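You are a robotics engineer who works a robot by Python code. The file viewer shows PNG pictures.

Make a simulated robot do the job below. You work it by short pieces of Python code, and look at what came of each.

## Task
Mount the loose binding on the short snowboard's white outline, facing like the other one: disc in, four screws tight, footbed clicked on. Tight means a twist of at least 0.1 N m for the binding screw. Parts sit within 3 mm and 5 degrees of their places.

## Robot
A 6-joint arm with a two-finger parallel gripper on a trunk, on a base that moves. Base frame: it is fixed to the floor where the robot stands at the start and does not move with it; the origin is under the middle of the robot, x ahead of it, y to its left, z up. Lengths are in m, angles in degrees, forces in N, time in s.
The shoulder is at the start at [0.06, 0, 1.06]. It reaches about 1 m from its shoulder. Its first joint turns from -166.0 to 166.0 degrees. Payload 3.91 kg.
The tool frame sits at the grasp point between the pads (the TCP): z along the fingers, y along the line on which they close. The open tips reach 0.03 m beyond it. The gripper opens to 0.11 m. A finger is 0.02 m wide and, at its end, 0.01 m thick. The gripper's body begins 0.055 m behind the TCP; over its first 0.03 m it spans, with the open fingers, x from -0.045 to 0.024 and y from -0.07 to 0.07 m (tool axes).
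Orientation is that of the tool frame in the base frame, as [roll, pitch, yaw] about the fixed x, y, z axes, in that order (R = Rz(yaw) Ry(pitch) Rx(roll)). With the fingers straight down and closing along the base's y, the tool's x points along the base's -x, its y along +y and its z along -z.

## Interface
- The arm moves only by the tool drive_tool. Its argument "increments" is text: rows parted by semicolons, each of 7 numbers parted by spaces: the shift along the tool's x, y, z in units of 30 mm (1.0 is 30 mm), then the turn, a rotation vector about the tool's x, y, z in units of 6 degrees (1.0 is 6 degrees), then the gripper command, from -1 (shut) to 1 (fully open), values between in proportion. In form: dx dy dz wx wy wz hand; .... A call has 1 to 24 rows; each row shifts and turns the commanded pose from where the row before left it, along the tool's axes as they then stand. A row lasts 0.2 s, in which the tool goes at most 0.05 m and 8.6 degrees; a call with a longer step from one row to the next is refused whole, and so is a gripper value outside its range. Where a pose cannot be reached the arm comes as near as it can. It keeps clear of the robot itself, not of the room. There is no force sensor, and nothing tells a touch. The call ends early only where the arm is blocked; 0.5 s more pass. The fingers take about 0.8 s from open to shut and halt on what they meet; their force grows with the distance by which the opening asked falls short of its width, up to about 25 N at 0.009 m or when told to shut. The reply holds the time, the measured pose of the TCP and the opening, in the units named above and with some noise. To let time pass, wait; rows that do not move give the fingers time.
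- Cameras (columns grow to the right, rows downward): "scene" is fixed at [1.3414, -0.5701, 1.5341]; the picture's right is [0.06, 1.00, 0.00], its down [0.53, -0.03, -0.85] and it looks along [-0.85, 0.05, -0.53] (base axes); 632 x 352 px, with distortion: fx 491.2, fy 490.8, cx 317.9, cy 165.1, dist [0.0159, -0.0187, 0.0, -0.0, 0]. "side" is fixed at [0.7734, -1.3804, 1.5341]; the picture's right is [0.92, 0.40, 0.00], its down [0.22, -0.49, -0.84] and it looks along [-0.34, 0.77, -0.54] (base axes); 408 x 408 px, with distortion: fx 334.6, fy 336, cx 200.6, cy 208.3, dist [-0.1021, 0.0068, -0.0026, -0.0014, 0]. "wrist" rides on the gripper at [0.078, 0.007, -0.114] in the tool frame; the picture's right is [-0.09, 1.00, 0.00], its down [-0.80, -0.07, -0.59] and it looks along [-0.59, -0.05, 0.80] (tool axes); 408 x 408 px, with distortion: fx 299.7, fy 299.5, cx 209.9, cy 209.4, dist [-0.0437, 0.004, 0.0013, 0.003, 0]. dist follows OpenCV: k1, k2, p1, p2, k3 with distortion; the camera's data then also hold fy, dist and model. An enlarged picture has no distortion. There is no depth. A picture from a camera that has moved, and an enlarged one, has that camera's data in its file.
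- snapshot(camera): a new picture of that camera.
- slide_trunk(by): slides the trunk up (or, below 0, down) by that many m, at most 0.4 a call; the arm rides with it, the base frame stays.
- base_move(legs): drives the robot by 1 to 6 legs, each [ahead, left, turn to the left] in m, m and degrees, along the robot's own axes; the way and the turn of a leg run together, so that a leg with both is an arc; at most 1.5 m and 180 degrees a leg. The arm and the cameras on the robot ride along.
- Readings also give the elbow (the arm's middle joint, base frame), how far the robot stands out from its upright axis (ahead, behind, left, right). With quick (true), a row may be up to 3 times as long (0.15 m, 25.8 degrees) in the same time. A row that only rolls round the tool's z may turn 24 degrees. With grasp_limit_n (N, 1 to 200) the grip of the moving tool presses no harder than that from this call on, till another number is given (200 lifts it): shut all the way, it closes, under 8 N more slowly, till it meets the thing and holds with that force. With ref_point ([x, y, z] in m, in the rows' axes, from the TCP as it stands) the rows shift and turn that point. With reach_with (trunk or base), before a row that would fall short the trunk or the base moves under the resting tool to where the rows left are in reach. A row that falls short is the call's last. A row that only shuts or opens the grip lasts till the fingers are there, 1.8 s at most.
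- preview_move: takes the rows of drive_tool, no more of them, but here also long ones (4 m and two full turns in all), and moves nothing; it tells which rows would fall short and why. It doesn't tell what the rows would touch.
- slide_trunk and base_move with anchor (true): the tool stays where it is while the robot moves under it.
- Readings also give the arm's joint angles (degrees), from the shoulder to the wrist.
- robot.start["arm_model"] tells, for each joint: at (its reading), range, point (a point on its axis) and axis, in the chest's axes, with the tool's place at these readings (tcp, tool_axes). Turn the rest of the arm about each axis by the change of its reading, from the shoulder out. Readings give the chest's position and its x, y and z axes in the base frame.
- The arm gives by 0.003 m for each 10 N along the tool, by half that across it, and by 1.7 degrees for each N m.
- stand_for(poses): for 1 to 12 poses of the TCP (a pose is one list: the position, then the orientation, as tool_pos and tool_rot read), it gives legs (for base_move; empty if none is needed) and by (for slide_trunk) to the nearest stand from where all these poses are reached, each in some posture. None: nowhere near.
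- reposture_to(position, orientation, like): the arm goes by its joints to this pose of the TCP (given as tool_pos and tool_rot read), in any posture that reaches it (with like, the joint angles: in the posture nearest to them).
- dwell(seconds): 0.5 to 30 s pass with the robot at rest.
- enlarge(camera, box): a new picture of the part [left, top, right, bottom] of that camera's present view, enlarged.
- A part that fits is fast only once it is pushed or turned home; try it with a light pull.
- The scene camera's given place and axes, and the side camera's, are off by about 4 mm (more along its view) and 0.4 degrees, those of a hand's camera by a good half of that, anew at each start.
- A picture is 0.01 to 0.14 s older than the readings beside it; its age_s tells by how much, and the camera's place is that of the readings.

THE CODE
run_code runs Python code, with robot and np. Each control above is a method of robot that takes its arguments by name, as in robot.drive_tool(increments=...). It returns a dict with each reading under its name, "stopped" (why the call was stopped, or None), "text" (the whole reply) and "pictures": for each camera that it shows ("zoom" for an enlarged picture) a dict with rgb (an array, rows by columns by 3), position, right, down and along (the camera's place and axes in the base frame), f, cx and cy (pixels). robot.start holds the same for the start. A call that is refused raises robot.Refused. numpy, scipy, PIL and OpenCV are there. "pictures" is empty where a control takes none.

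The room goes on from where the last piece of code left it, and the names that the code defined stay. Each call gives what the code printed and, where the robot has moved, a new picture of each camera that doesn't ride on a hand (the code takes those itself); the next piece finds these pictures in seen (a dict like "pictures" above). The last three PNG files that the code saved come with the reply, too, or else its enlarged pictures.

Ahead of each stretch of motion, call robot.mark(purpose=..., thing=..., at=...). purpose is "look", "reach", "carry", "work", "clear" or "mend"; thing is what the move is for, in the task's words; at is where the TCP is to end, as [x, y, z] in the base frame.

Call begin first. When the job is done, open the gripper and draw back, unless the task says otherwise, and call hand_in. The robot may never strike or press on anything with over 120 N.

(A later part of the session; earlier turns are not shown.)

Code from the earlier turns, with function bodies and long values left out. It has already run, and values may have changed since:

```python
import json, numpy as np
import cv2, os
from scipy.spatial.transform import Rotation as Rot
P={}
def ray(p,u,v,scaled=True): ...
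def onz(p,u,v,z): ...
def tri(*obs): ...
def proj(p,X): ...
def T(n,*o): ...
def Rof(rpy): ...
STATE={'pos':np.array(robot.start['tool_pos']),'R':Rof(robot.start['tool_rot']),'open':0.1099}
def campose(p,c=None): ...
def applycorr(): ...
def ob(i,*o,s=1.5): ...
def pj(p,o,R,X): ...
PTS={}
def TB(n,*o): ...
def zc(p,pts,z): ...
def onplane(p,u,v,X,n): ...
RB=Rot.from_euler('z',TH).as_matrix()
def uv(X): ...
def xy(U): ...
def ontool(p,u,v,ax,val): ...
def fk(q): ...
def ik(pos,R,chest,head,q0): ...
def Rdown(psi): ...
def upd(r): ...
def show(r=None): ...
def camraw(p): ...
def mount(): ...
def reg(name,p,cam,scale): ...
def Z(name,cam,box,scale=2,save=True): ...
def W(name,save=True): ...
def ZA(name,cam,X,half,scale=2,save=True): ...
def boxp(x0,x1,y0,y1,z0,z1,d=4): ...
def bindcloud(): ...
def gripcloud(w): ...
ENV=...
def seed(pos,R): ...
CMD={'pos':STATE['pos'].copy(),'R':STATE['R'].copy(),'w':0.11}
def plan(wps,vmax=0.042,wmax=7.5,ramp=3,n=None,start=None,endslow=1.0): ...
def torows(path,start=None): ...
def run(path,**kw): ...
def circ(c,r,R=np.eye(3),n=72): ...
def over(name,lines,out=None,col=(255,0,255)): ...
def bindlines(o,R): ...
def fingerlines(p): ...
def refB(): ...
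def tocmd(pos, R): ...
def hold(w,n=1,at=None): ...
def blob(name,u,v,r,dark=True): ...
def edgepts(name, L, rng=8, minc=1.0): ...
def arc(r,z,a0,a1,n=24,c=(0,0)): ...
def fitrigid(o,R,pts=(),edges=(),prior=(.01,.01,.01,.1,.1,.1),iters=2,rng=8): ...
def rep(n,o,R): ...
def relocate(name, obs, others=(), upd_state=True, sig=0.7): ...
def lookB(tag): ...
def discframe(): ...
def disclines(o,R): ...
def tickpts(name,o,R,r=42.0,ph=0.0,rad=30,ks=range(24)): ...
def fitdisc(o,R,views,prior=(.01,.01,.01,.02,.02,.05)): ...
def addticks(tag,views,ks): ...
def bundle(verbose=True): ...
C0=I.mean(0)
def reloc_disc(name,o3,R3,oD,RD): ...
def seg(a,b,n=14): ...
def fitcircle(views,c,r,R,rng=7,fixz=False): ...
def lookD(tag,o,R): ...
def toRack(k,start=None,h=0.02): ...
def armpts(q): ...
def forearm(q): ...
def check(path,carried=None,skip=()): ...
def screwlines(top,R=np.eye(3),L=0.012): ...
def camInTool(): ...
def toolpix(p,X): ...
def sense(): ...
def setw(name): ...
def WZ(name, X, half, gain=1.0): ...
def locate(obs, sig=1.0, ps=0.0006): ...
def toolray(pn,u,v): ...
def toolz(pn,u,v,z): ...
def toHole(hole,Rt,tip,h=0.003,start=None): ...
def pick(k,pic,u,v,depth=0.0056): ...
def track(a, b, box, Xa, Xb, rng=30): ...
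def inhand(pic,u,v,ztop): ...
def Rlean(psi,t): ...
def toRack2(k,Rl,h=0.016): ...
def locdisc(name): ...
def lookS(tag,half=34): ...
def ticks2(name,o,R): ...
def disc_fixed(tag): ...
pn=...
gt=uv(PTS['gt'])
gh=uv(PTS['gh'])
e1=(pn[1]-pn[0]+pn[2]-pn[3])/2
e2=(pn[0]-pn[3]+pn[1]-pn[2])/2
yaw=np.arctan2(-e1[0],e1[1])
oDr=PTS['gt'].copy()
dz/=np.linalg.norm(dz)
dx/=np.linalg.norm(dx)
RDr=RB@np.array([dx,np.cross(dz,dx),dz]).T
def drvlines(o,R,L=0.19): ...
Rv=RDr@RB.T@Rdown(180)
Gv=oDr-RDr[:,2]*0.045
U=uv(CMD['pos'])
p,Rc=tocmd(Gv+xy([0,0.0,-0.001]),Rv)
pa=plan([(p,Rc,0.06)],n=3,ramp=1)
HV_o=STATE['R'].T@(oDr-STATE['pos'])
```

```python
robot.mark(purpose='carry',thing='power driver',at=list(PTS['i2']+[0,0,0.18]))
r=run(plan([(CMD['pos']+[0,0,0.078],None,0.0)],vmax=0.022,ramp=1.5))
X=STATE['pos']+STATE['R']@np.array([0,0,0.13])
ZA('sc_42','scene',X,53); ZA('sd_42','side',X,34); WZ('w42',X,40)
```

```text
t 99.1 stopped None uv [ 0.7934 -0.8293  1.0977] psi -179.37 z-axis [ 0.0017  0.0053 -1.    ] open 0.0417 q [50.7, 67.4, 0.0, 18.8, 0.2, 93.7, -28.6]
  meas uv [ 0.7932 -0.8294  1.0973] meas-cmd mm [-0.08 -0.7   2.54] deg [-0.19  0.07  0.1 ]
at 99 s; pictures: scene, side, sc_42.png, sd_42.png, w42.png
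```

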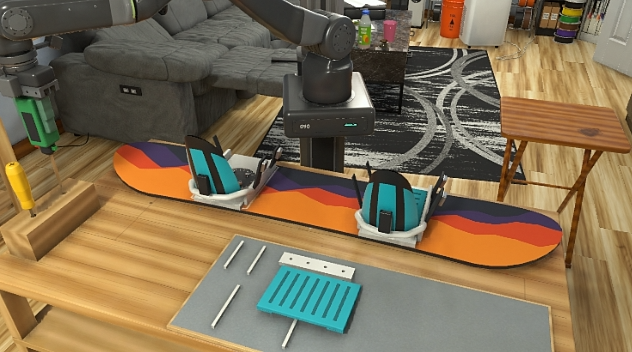

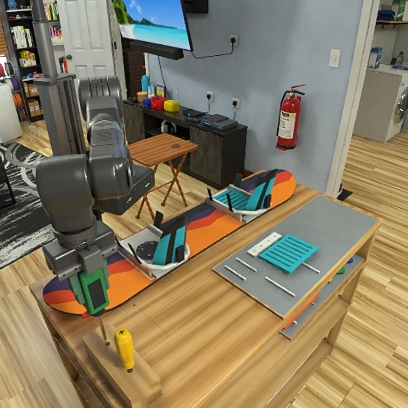

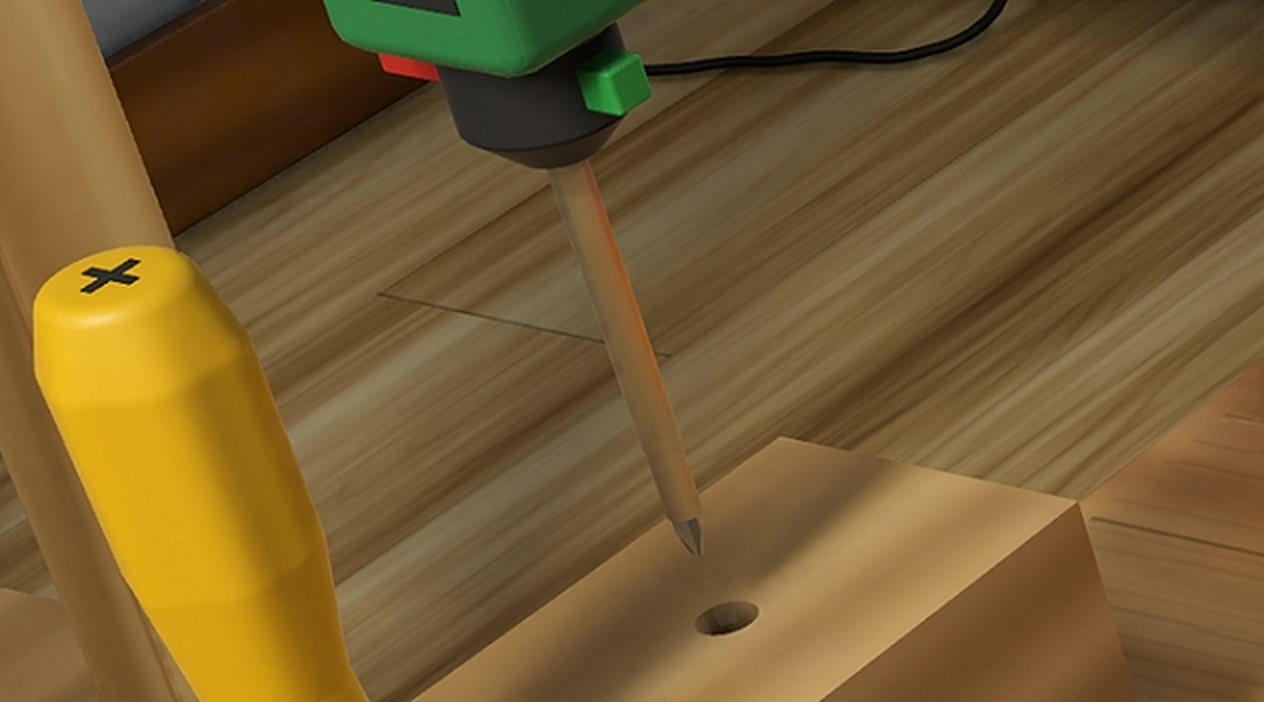

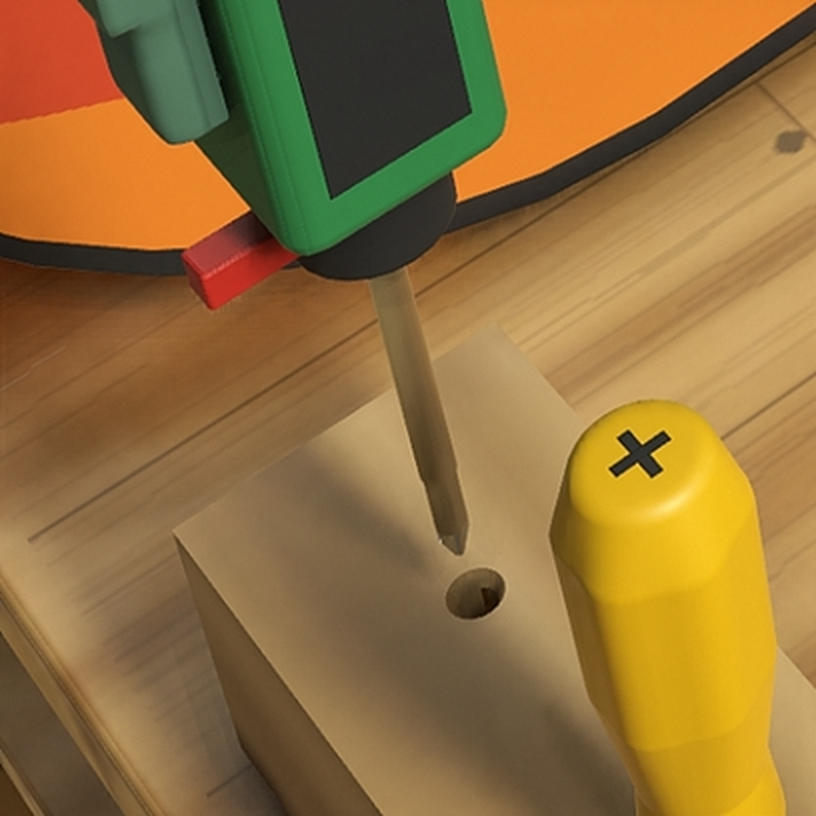

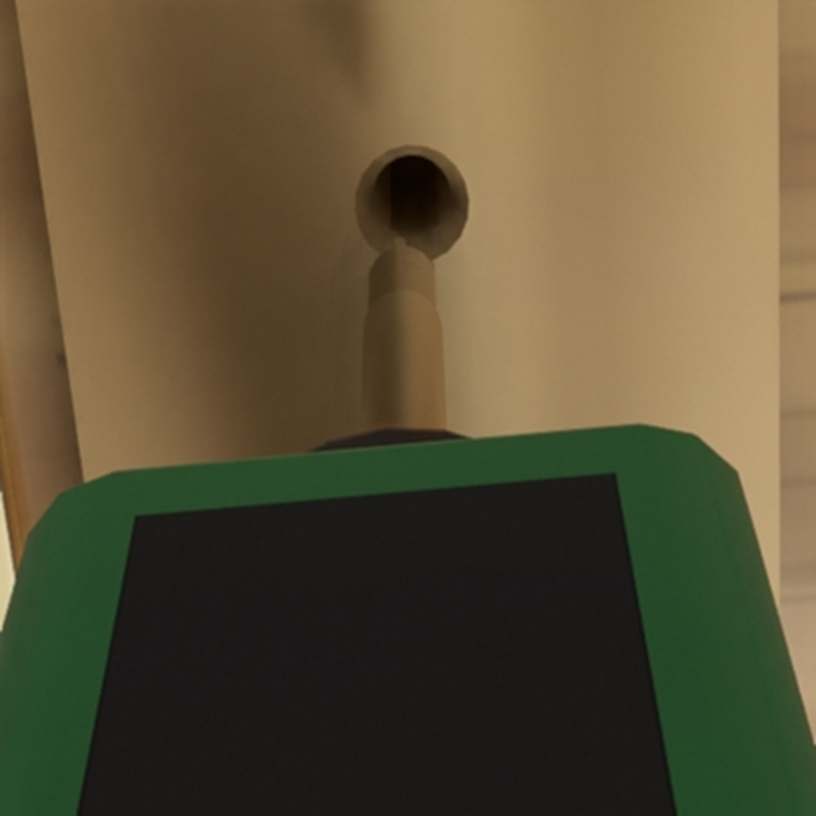

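```python
tipw=T('tip',('sc_42',697,554),('sd_42',459,554)); gh2=T('hole',('sc_42',727,618),('sd_42',476,593)); print(uv(tipw),uv(gh2))
locate([('w42',gh2,412,203)],sig=1.0)
BIT=STATE['R'].T@(tipw-STATE['pos']); print('BIT',BIT*1000)
sh=T('shaft',('sc_42',572,166),('sd_42',389,278)); print('shaft top in tool',STATE['R'].T@(sh-STATE['pos'])*1000)
over('w42',[tipw,circ(tipw+[0,0,0.006],.003),circ(tipw+[0,0,0.02],.0033),circ(gh2,.005)])
ZA('sc_43','scene',C0+[0,0,0.015],36); ZA('sd_43','side',C0+[0,0,0.015],22)
HEADS={k:PTS[i]+[0,0,0.01585] for k,i in(((-1,-1),'i0'),((-1,1),'i1'),((1,1),'i2'),((1,-1),'i3'))}
for n in('sc_43','sd_43'): over(n,[circ(h,.00435) for h in HEADS.values()])
ZA('sc_43d','scene',C0+[0,0,0.015],55,save=False); ZA('sd_43d','side',C0+[0,0,0.015],34,save=False); o,R=disc_fixed('43d')
```

```text
tip [ 0.4162 -1.0692  0.924 ] [0.2, 0.2]
hole [ 0.4162 -1.0676  0.9098] [0.0, 0.0]
[ 0.7941 -0.8281  0.924 ] [ 0.7935 -0.8266  0.9098]
locate mm [2.28 1.07 0.13] deg [ 0.01 -0.02 -0.  ] med res 0.11 max 0.1 off [2.2  0.37 2.66]
BIT [  1.4039  -0.6547 173.4854]
shaft [ 0.4163 -1.0696  1.0047] [2.2, 2.2]
shaft top in tool [ 1.108  -0.5899 92.7383]
15 0.42
disc off mm [-0.27 -0.13  7.9 ] rot deg [ 0.    0.   -0.52]
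at 99 s; pictures: w42.png, sc_43.png, sd_43.png
```

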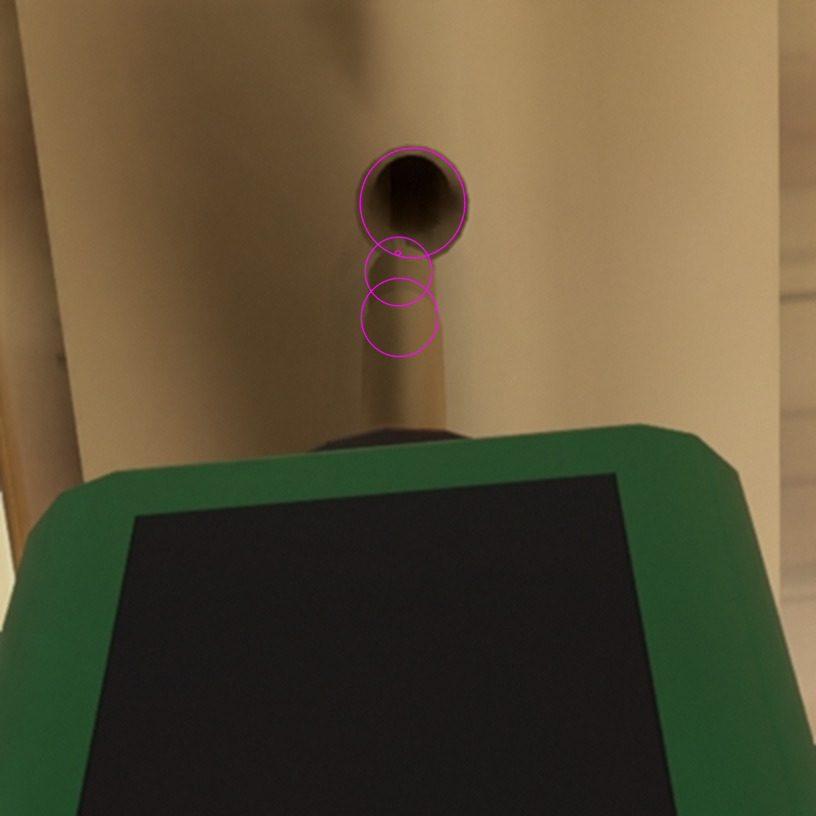

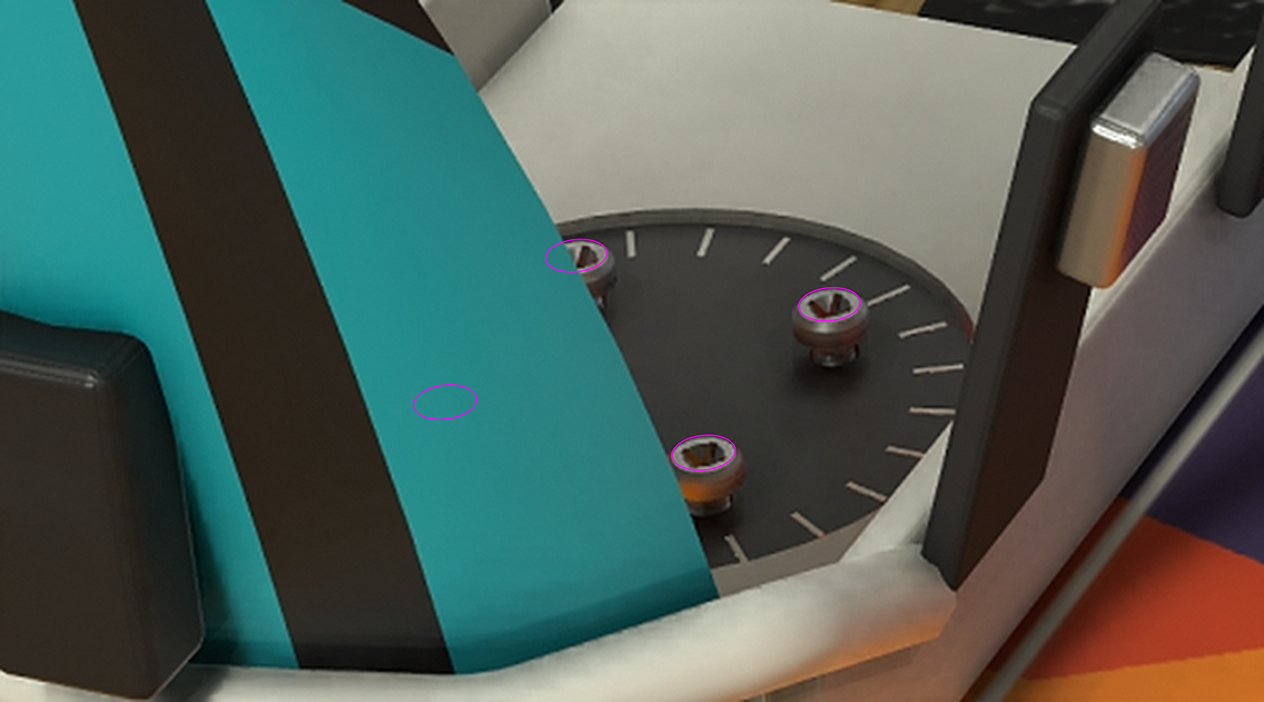

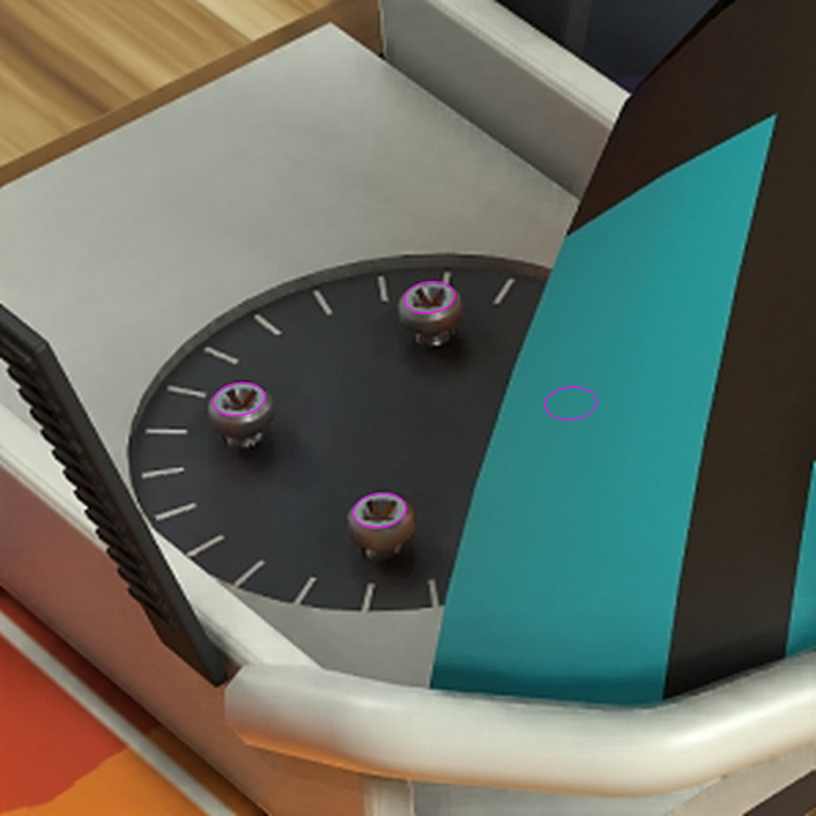

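```python
oDisc=C0+xy([-0.00027,-0.00013,0.0079]); RDisc=RB@Rot.from_euler('z',-0.47,degrees=True).as_matrix()
BIT=np.array([0.0011,-0.0004,0.1735]); axv=BIT-np.array([0.001,0.0,-0.047]); axv/=np.linalg.norm(axv)
LOADV=np.vstack([boxp(-20,20,-20,20,-47,60),boxp(-15,15,-40,26,60,93),boxp(-3,3,-3,3,93,168,2)])+[0.001,0,0]
ENV['drivers']=np.vstack([boxp(-17,17,-17,17,-125,0)@RB.T+PTS['yt'],boxp(745,930,-858,-797,840,910)@RB.T])
R0=Rdown(180); a_=R0@axv; Rw=Rot.from_rotvec(np.cross(a_,[0,0,-1.])).as_matrix()@R0
key=(-1,1); g=HEADS[key]+[0,0,0.004]-Rw@BIT; off=xy([0.0006,0.0008,0.0005]); Rc=tocmd(g,Rw)[1]
pa=plan([(xy([0.73,-0.812,1.105]),None,0),(xy([0.60,-0.745,1.105]),Rc,0),(xy([0.541,-0.65,1.10]),Rc,0),(xy([0.533,-0.54,1.09]),Rc,0),(g-off+[0,0,0.015],Rc,0),(g-off,Rc,0)],vmax=0.038,ramp=2.5,endslow=2); print(len(pa)); check(pa[:-1],LOADV)
r=run(pa)
def lookV(tag,key):
    X=HEADS[key]; WZ('wd'+tag,oDisc,62); WZ('wb'+tag,X,34,gain=1.4); locdisc('wd'+tag); P['wb'+tag]['big']=P['wb'+tag]['view']; os.remove('wd'+tag+'.png')
    tip=STATE['pos']+STATE['R']@BIT; print('tip-head',(uv(tip-X)*1000).round(2))
    ZA('sc_'+tag,'scene',X+[0,0,0.003],30); ZA('sd_'+tag,'side',X+[0,0,0.003],17)
    return tip
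tip=lookV('44',key)
for n in('wb44','sc_44','sd_44'): over(n,[tip,circ(HEADS[key],.00435)])
```

```text
17
clearances {('grip', 'drivers'): (0.0743, 0), ('load', 'drivers'): (0.0183, 0), ('load', 'new'): (0.0185, 15)} ik err 0.0 q end [ 27.  25.   0. 107.   0.  48.  -5.]
t 103.0 stopped None uv [ 0.531  -0.5139  1.0424] psi -179.97 z-axis [ 0.0035  0.0035 -1.    ] open 0.0417 q [27.0, 25.3, 0.0, 107.8, 0.3, 46.6, -4.6]
  meas uv [ 0.5314 -0.5143  1.042 ] meas-cmd mm [-0.31  1.45  0.64] deg [-0.05 -0.12  0.14]
ticks 15
locate mm [0.71 0.12 0.52] deg [ 0.01 -0.03 -0.08] med res 0.17 max 0.9 off [0.4  1.57 1.16]
tip-head [0.39 1.18 4.66]
at 103 s; pictures: scene, side, wb44.png, sc_44.png, sd_44.png
```

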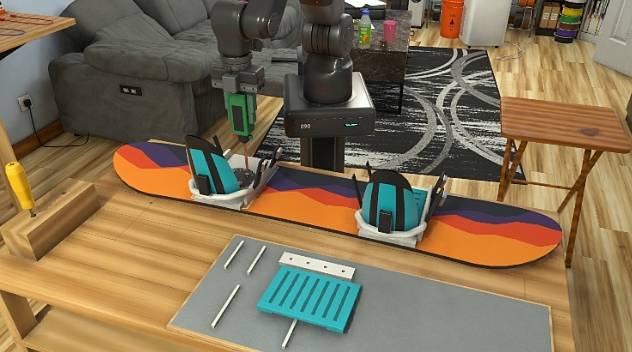

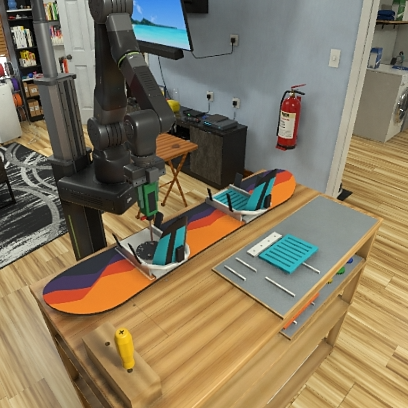

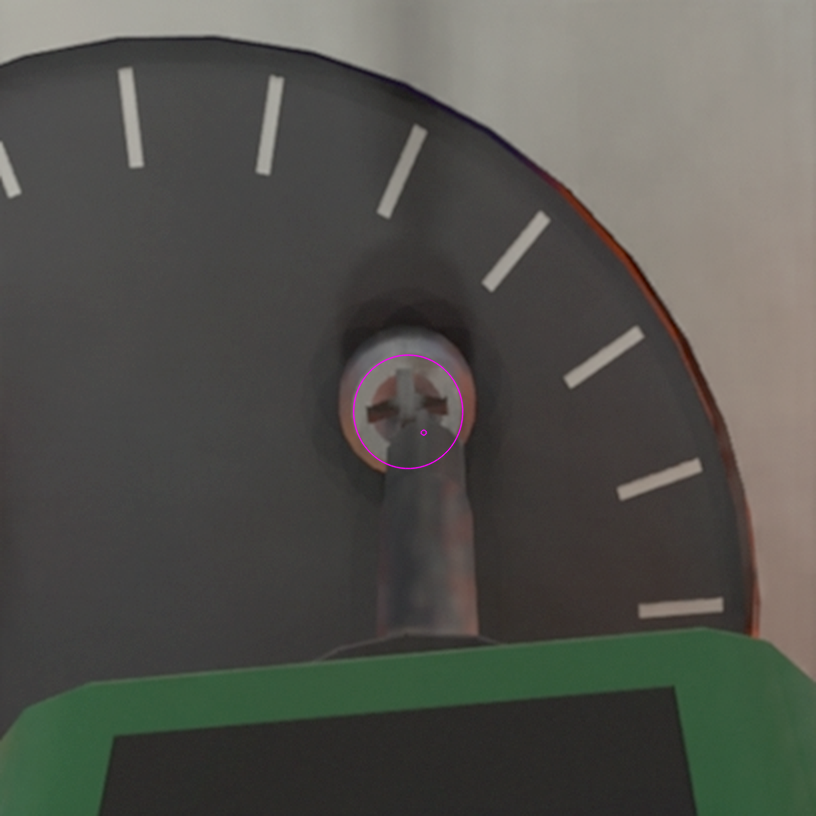

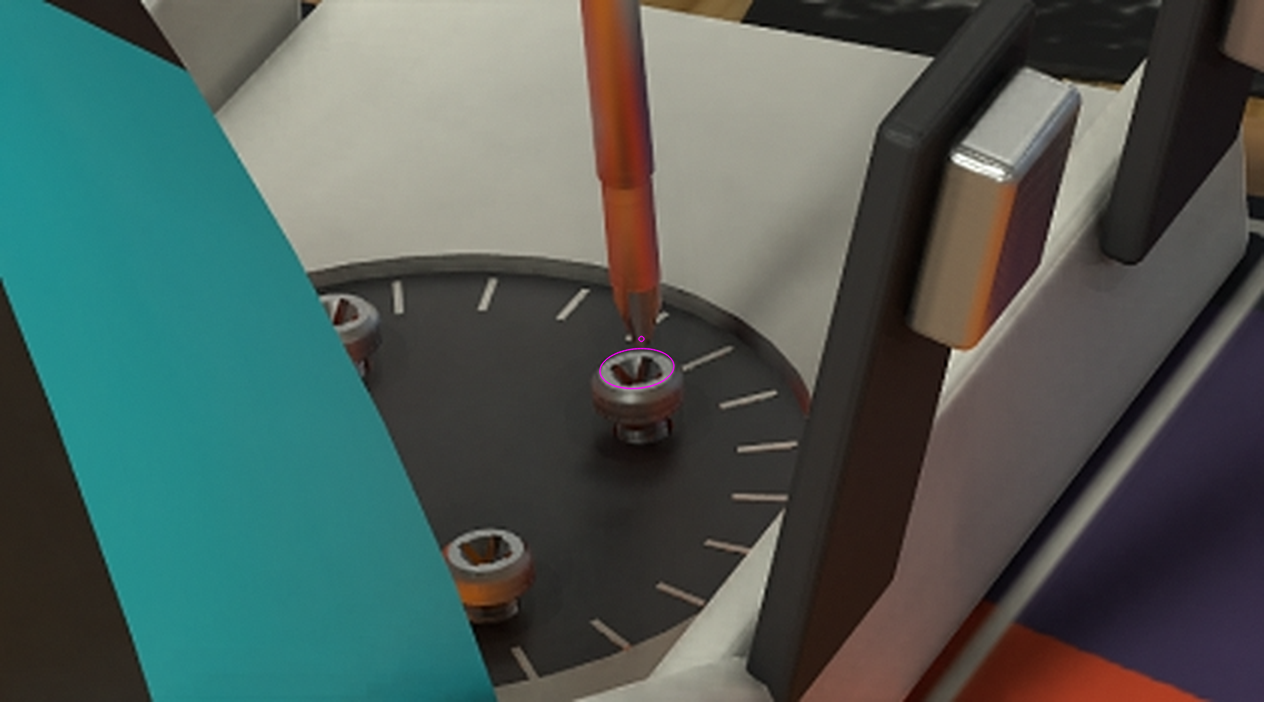

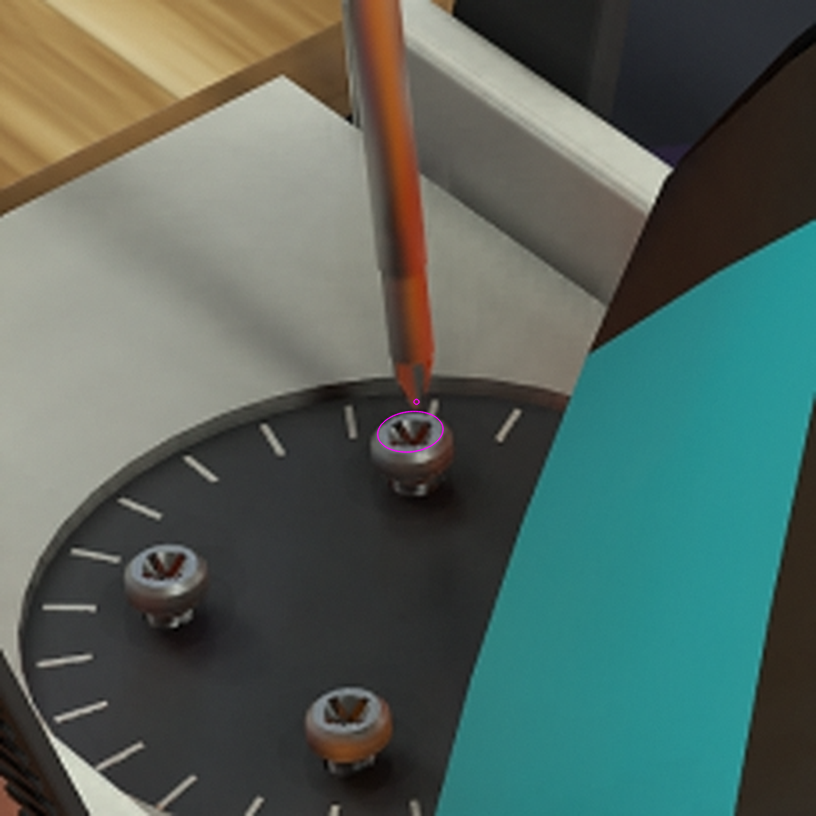

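```python
BIT=BIT+[0,0,0.0005]
robot.mark(purpose='work',thing='binding screw',at=list(HEADS[key]+[0,0,0.167]))
d=xy([-0.0004,-0.0011,0])
r=run(plan([(CMD['pos']+d+[0,0,-0.002],None,0.0),(CMD['pos']+d+[0,0,-0.0068],None,0.0)],n=4,ramp=1))
tip=lookV('45',key)
for n in('sc_45','sd_45'): over(n,[tip,circ(HEADS[key],.00435)])
```

```text
t 104.2 stopped None uv [ 0.5309 -0.5161  1.0368] psi -179.97 z-axis [ 0.0052  0.0035 -1.    ] open 0.0417 q [27.2, 26.0, 0.0, 108.2, 0.3, 45.5, -4.8]
  meas uv [ 0.5308 -0.5163  1.0366] meas-cmd mm [-0.5   0.56  2.01] deg [-0.07 -0.21  0.1 ]
ticks 14
locate mm [ 0.63  0.8  -0.4 ] deg [ 0.02 -0.02 -0.05] med res 0.13 max 0.6 off [0.12 1.37 1.6 ]
tip-head [-0.04 -0.15 -2.2 ]
at 104 s; pictures: scene, side, wb45.png, sc_45.png, sd_45.png
```

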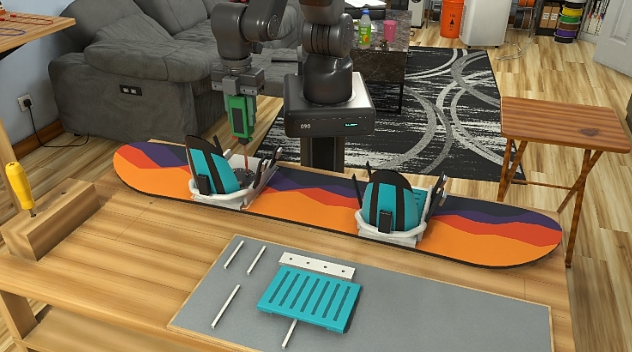

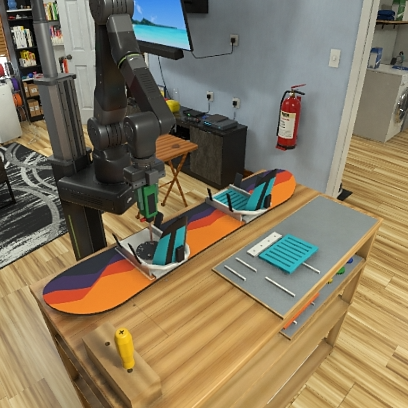

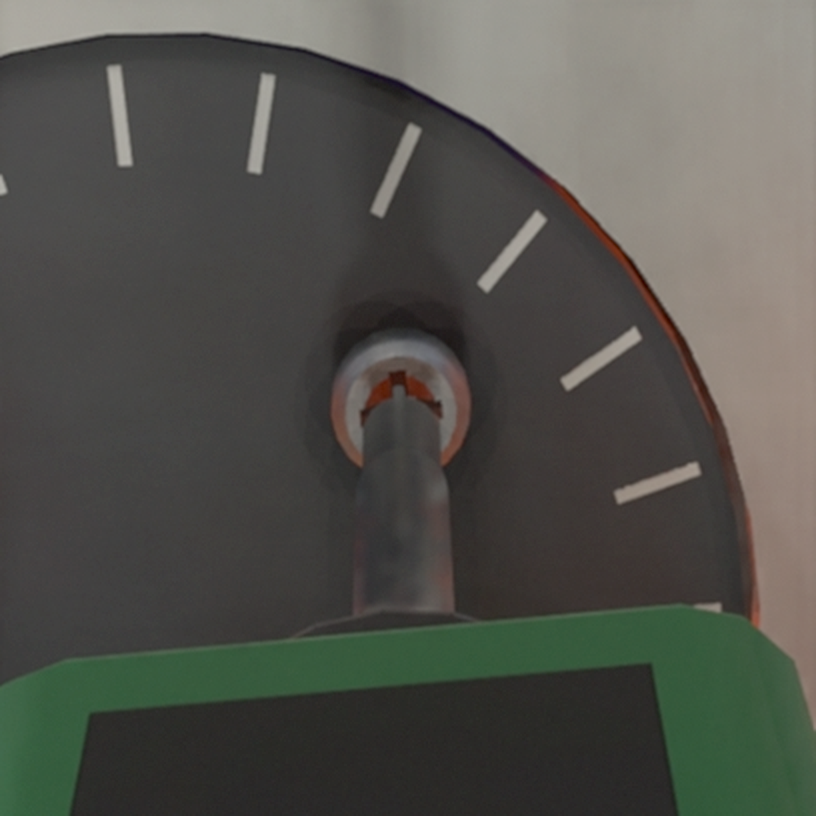

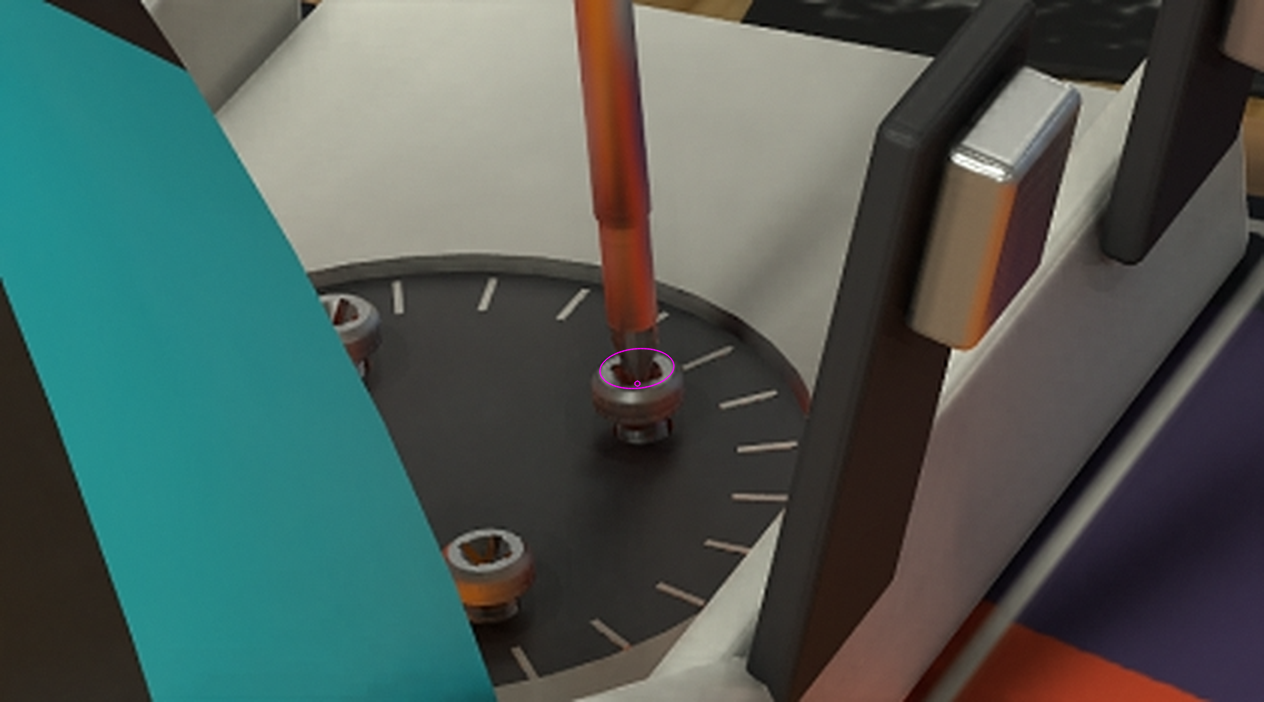

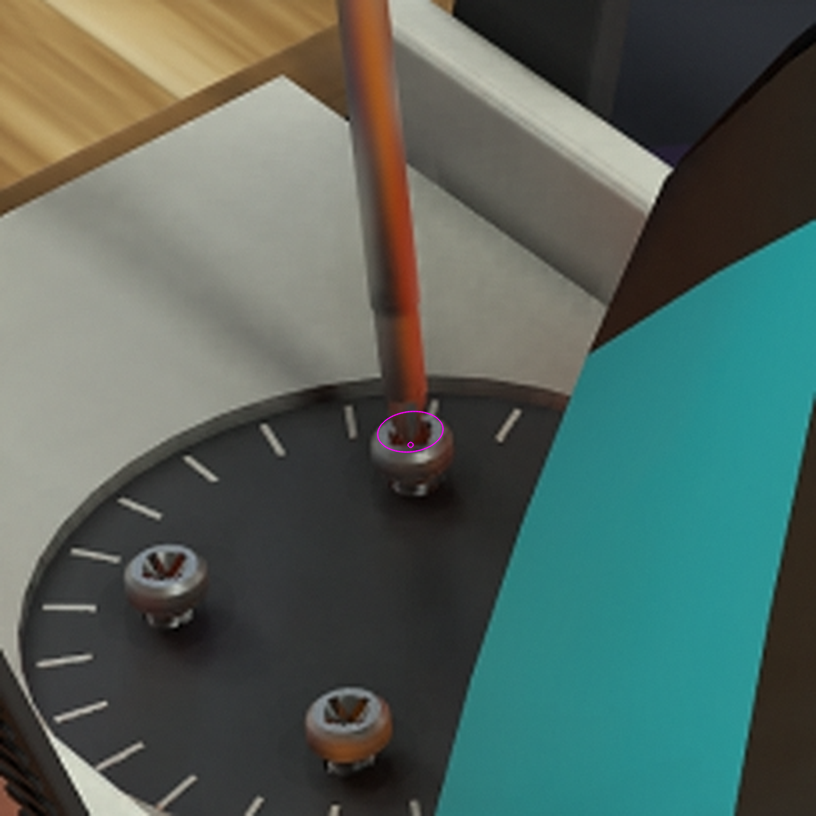

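```python
r=run(plan([(CMD['pos']+[0,0,-0.0045],None,0.0)],n=6,ramp=1))
tip=lookV('46',key)
for n in('sc_46','sd_46'): over(n,[tip,circ(HEADS[key],.00435)])
```

```text
t 105.5 stopped None uv [ 0.5307 -0.5158  1.0347] psi -179.87 z-axis [ 0.007   0.0053 -1.    ] open 0.0417 q [27.3, 26.2, 0.0, 108.3, 0.4, 45.1, -5.0]
  meas uv [ 0.531  -0.516   1.0345] meas-cmd mm [-0.22  0.87  4.39] deg [-0.02 -0.32  0.21]
ticks 14
locate mm [ 0.03  0.31 -0.33] deg [ 0.01 -0.02 -0.11] med res 0.17 max 0.6 off [-0.2   1.18  4.07]
tip-head [-0.02 -0.2  -4.24]
at 110 s; pictures: scene, side, wb46.png, sc_46.png, sd_46.png
```

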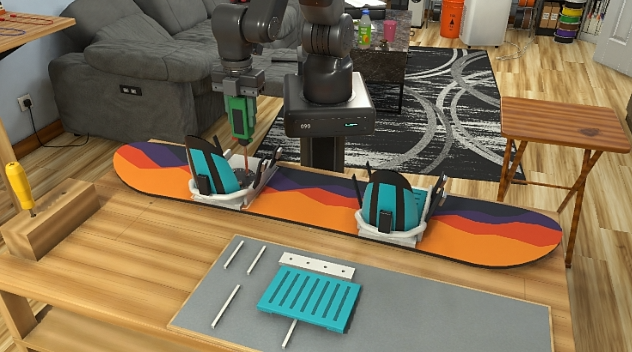

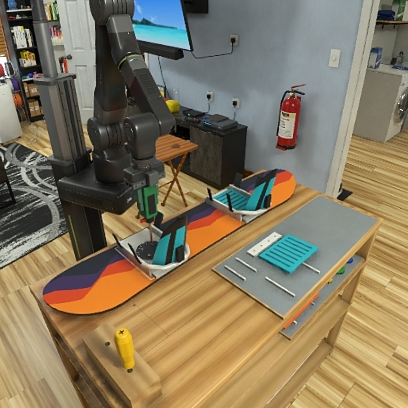

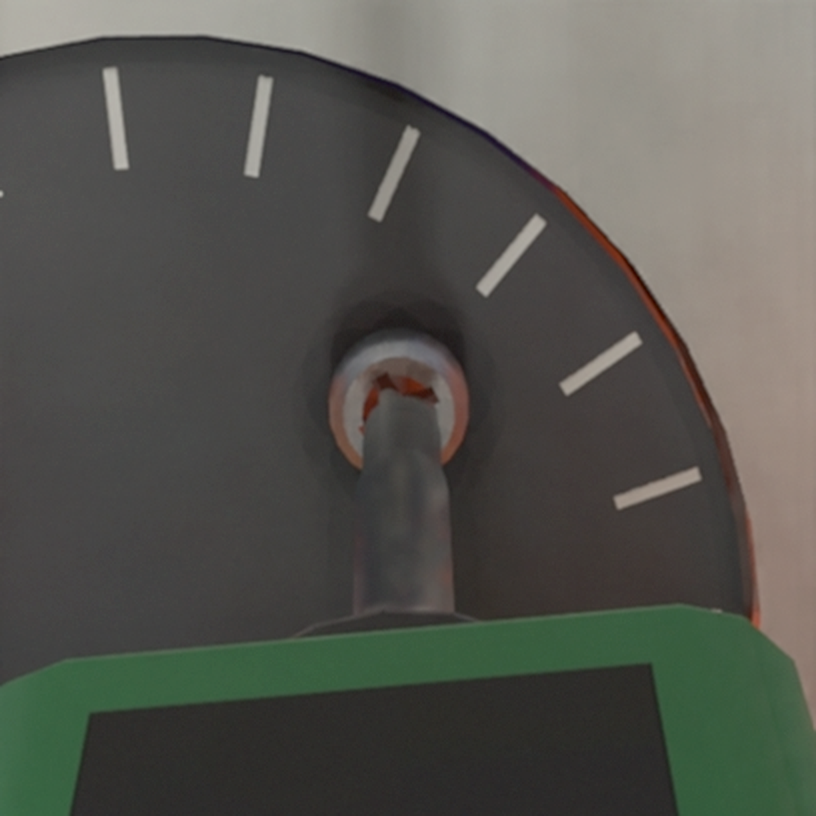

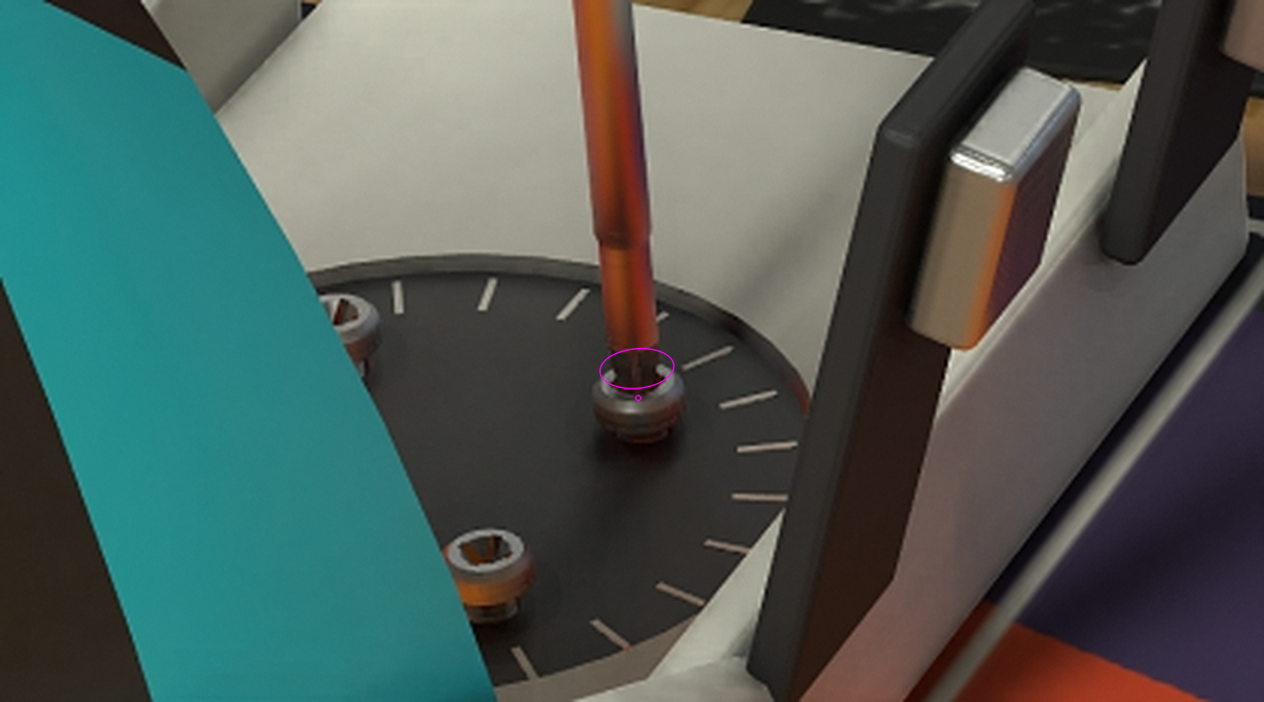

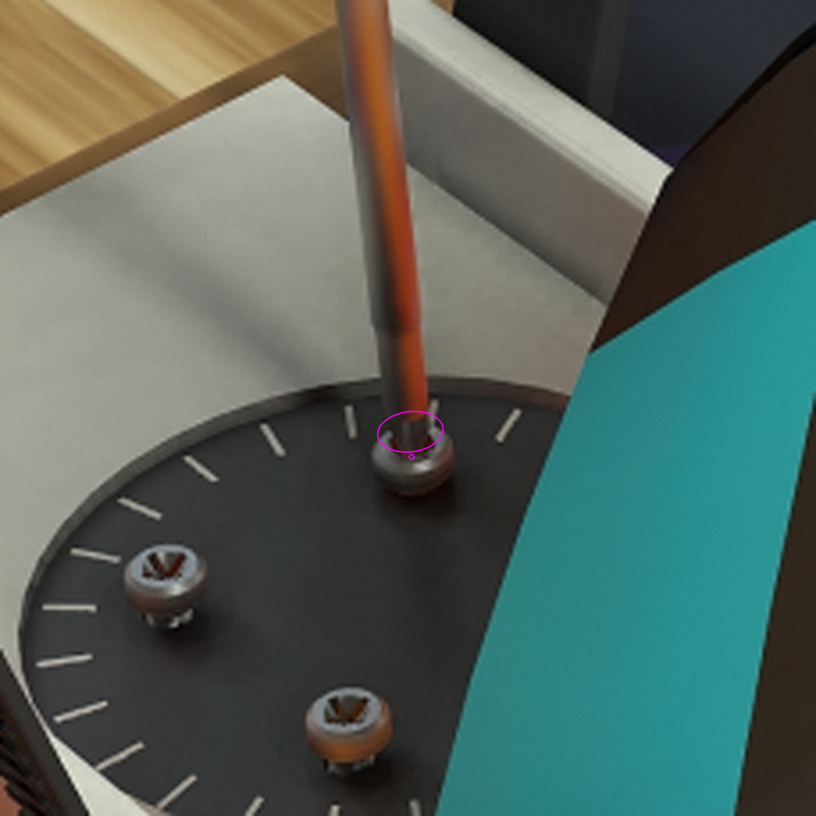

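```python
tip=lookV('a',key)
```

```text
ticks 14
locate mm [ 0.22  0.14 -1.29] deg [ 0.   -0.02 -0.02] med res 0.15 max 0.6 off [0.02 1.32 2.77]
tip-head [ 0.26 -0.05 -5.53]
at 111 s; pictures: wba.png, sc_a.png, sd_a.png
```

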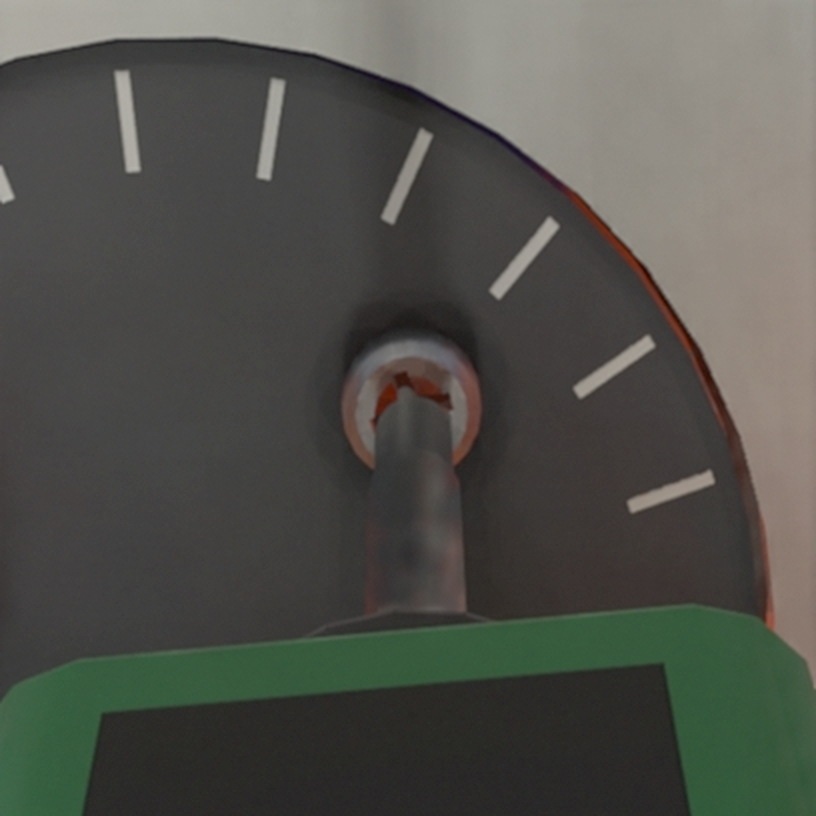

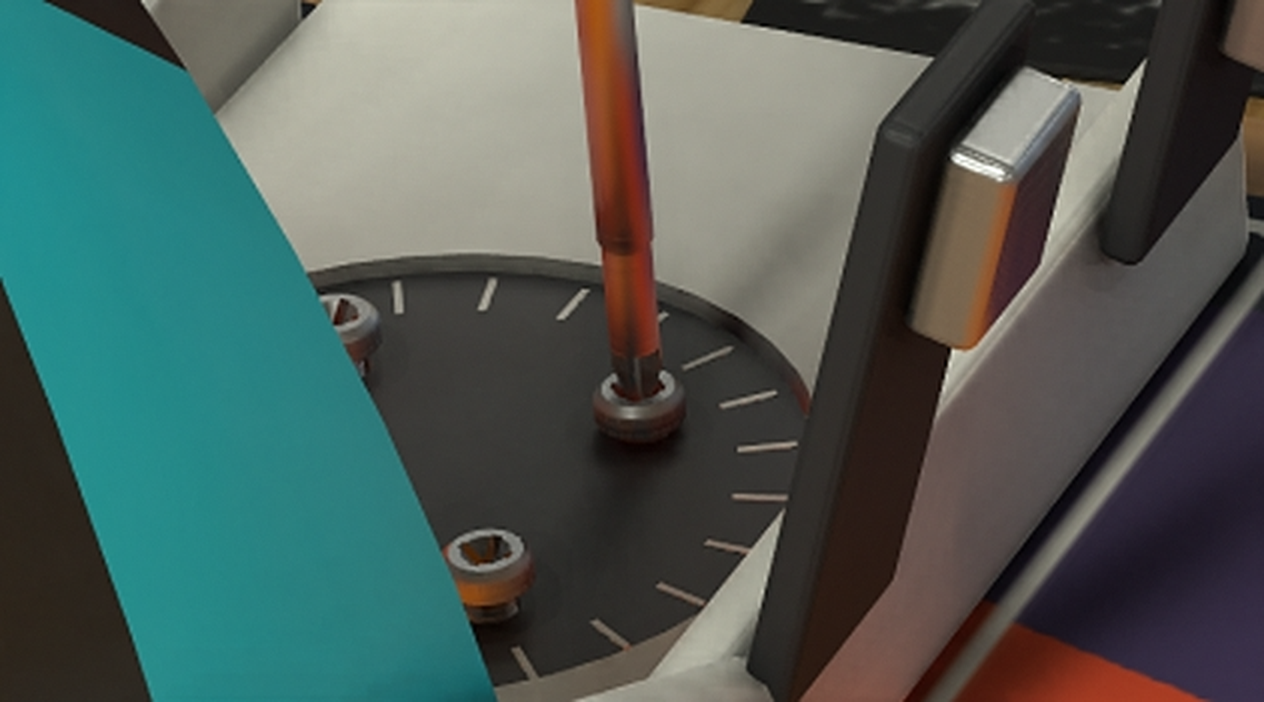

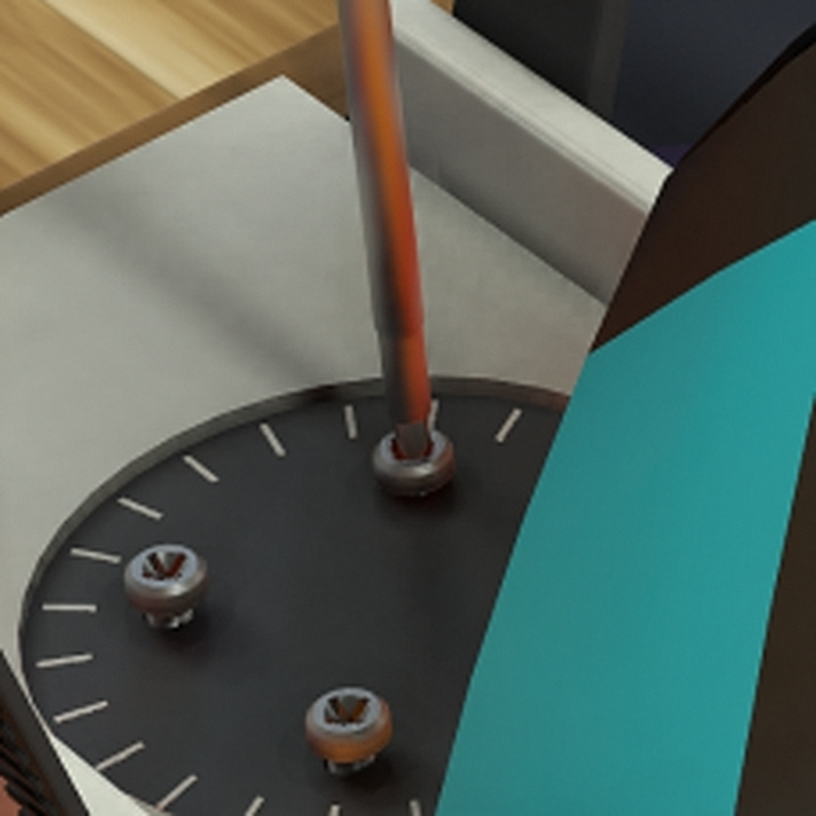

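```python
tgt=CMD['pos']+[0,0,-0.004]
robot.mark(purpose='work',thing='binding screw',at=[float(x) for x in tgt])
r=run(plan([(tgt,None,None)],n=5,ramp=1)+hold(0.0,8,at=(tgt,CMD['R'])))
tip=lookV('a',key)
```

```text
t 113.8 stopped None uv [ 0.5314 -0.5153  1.0315] psi -178.57 z-axis [ 0.0033  0.0071 -1.    ] open 0.0417 q [27.3, 26.8, 0.0, 108.3, 0.4, 44.7, -6.5]
  meas uv [ 0.5313 -0.5153  1.0313] meas-cmd mm [0.   1.57 5.25] deg [ 0.07 -0.16  1.58]
ticks 14
locate mm [ 0.56 -0.64 -0.36] deg [ 0.01 -0.01 -0.04] med res 0.19 max 0.6 off [0.57 0.92 4.89]
tip-head [ 0.24 -0.21 -7.41]
at 114 s; pictures: scene, side, wba.png, sc_a.png, sd_a.png
```

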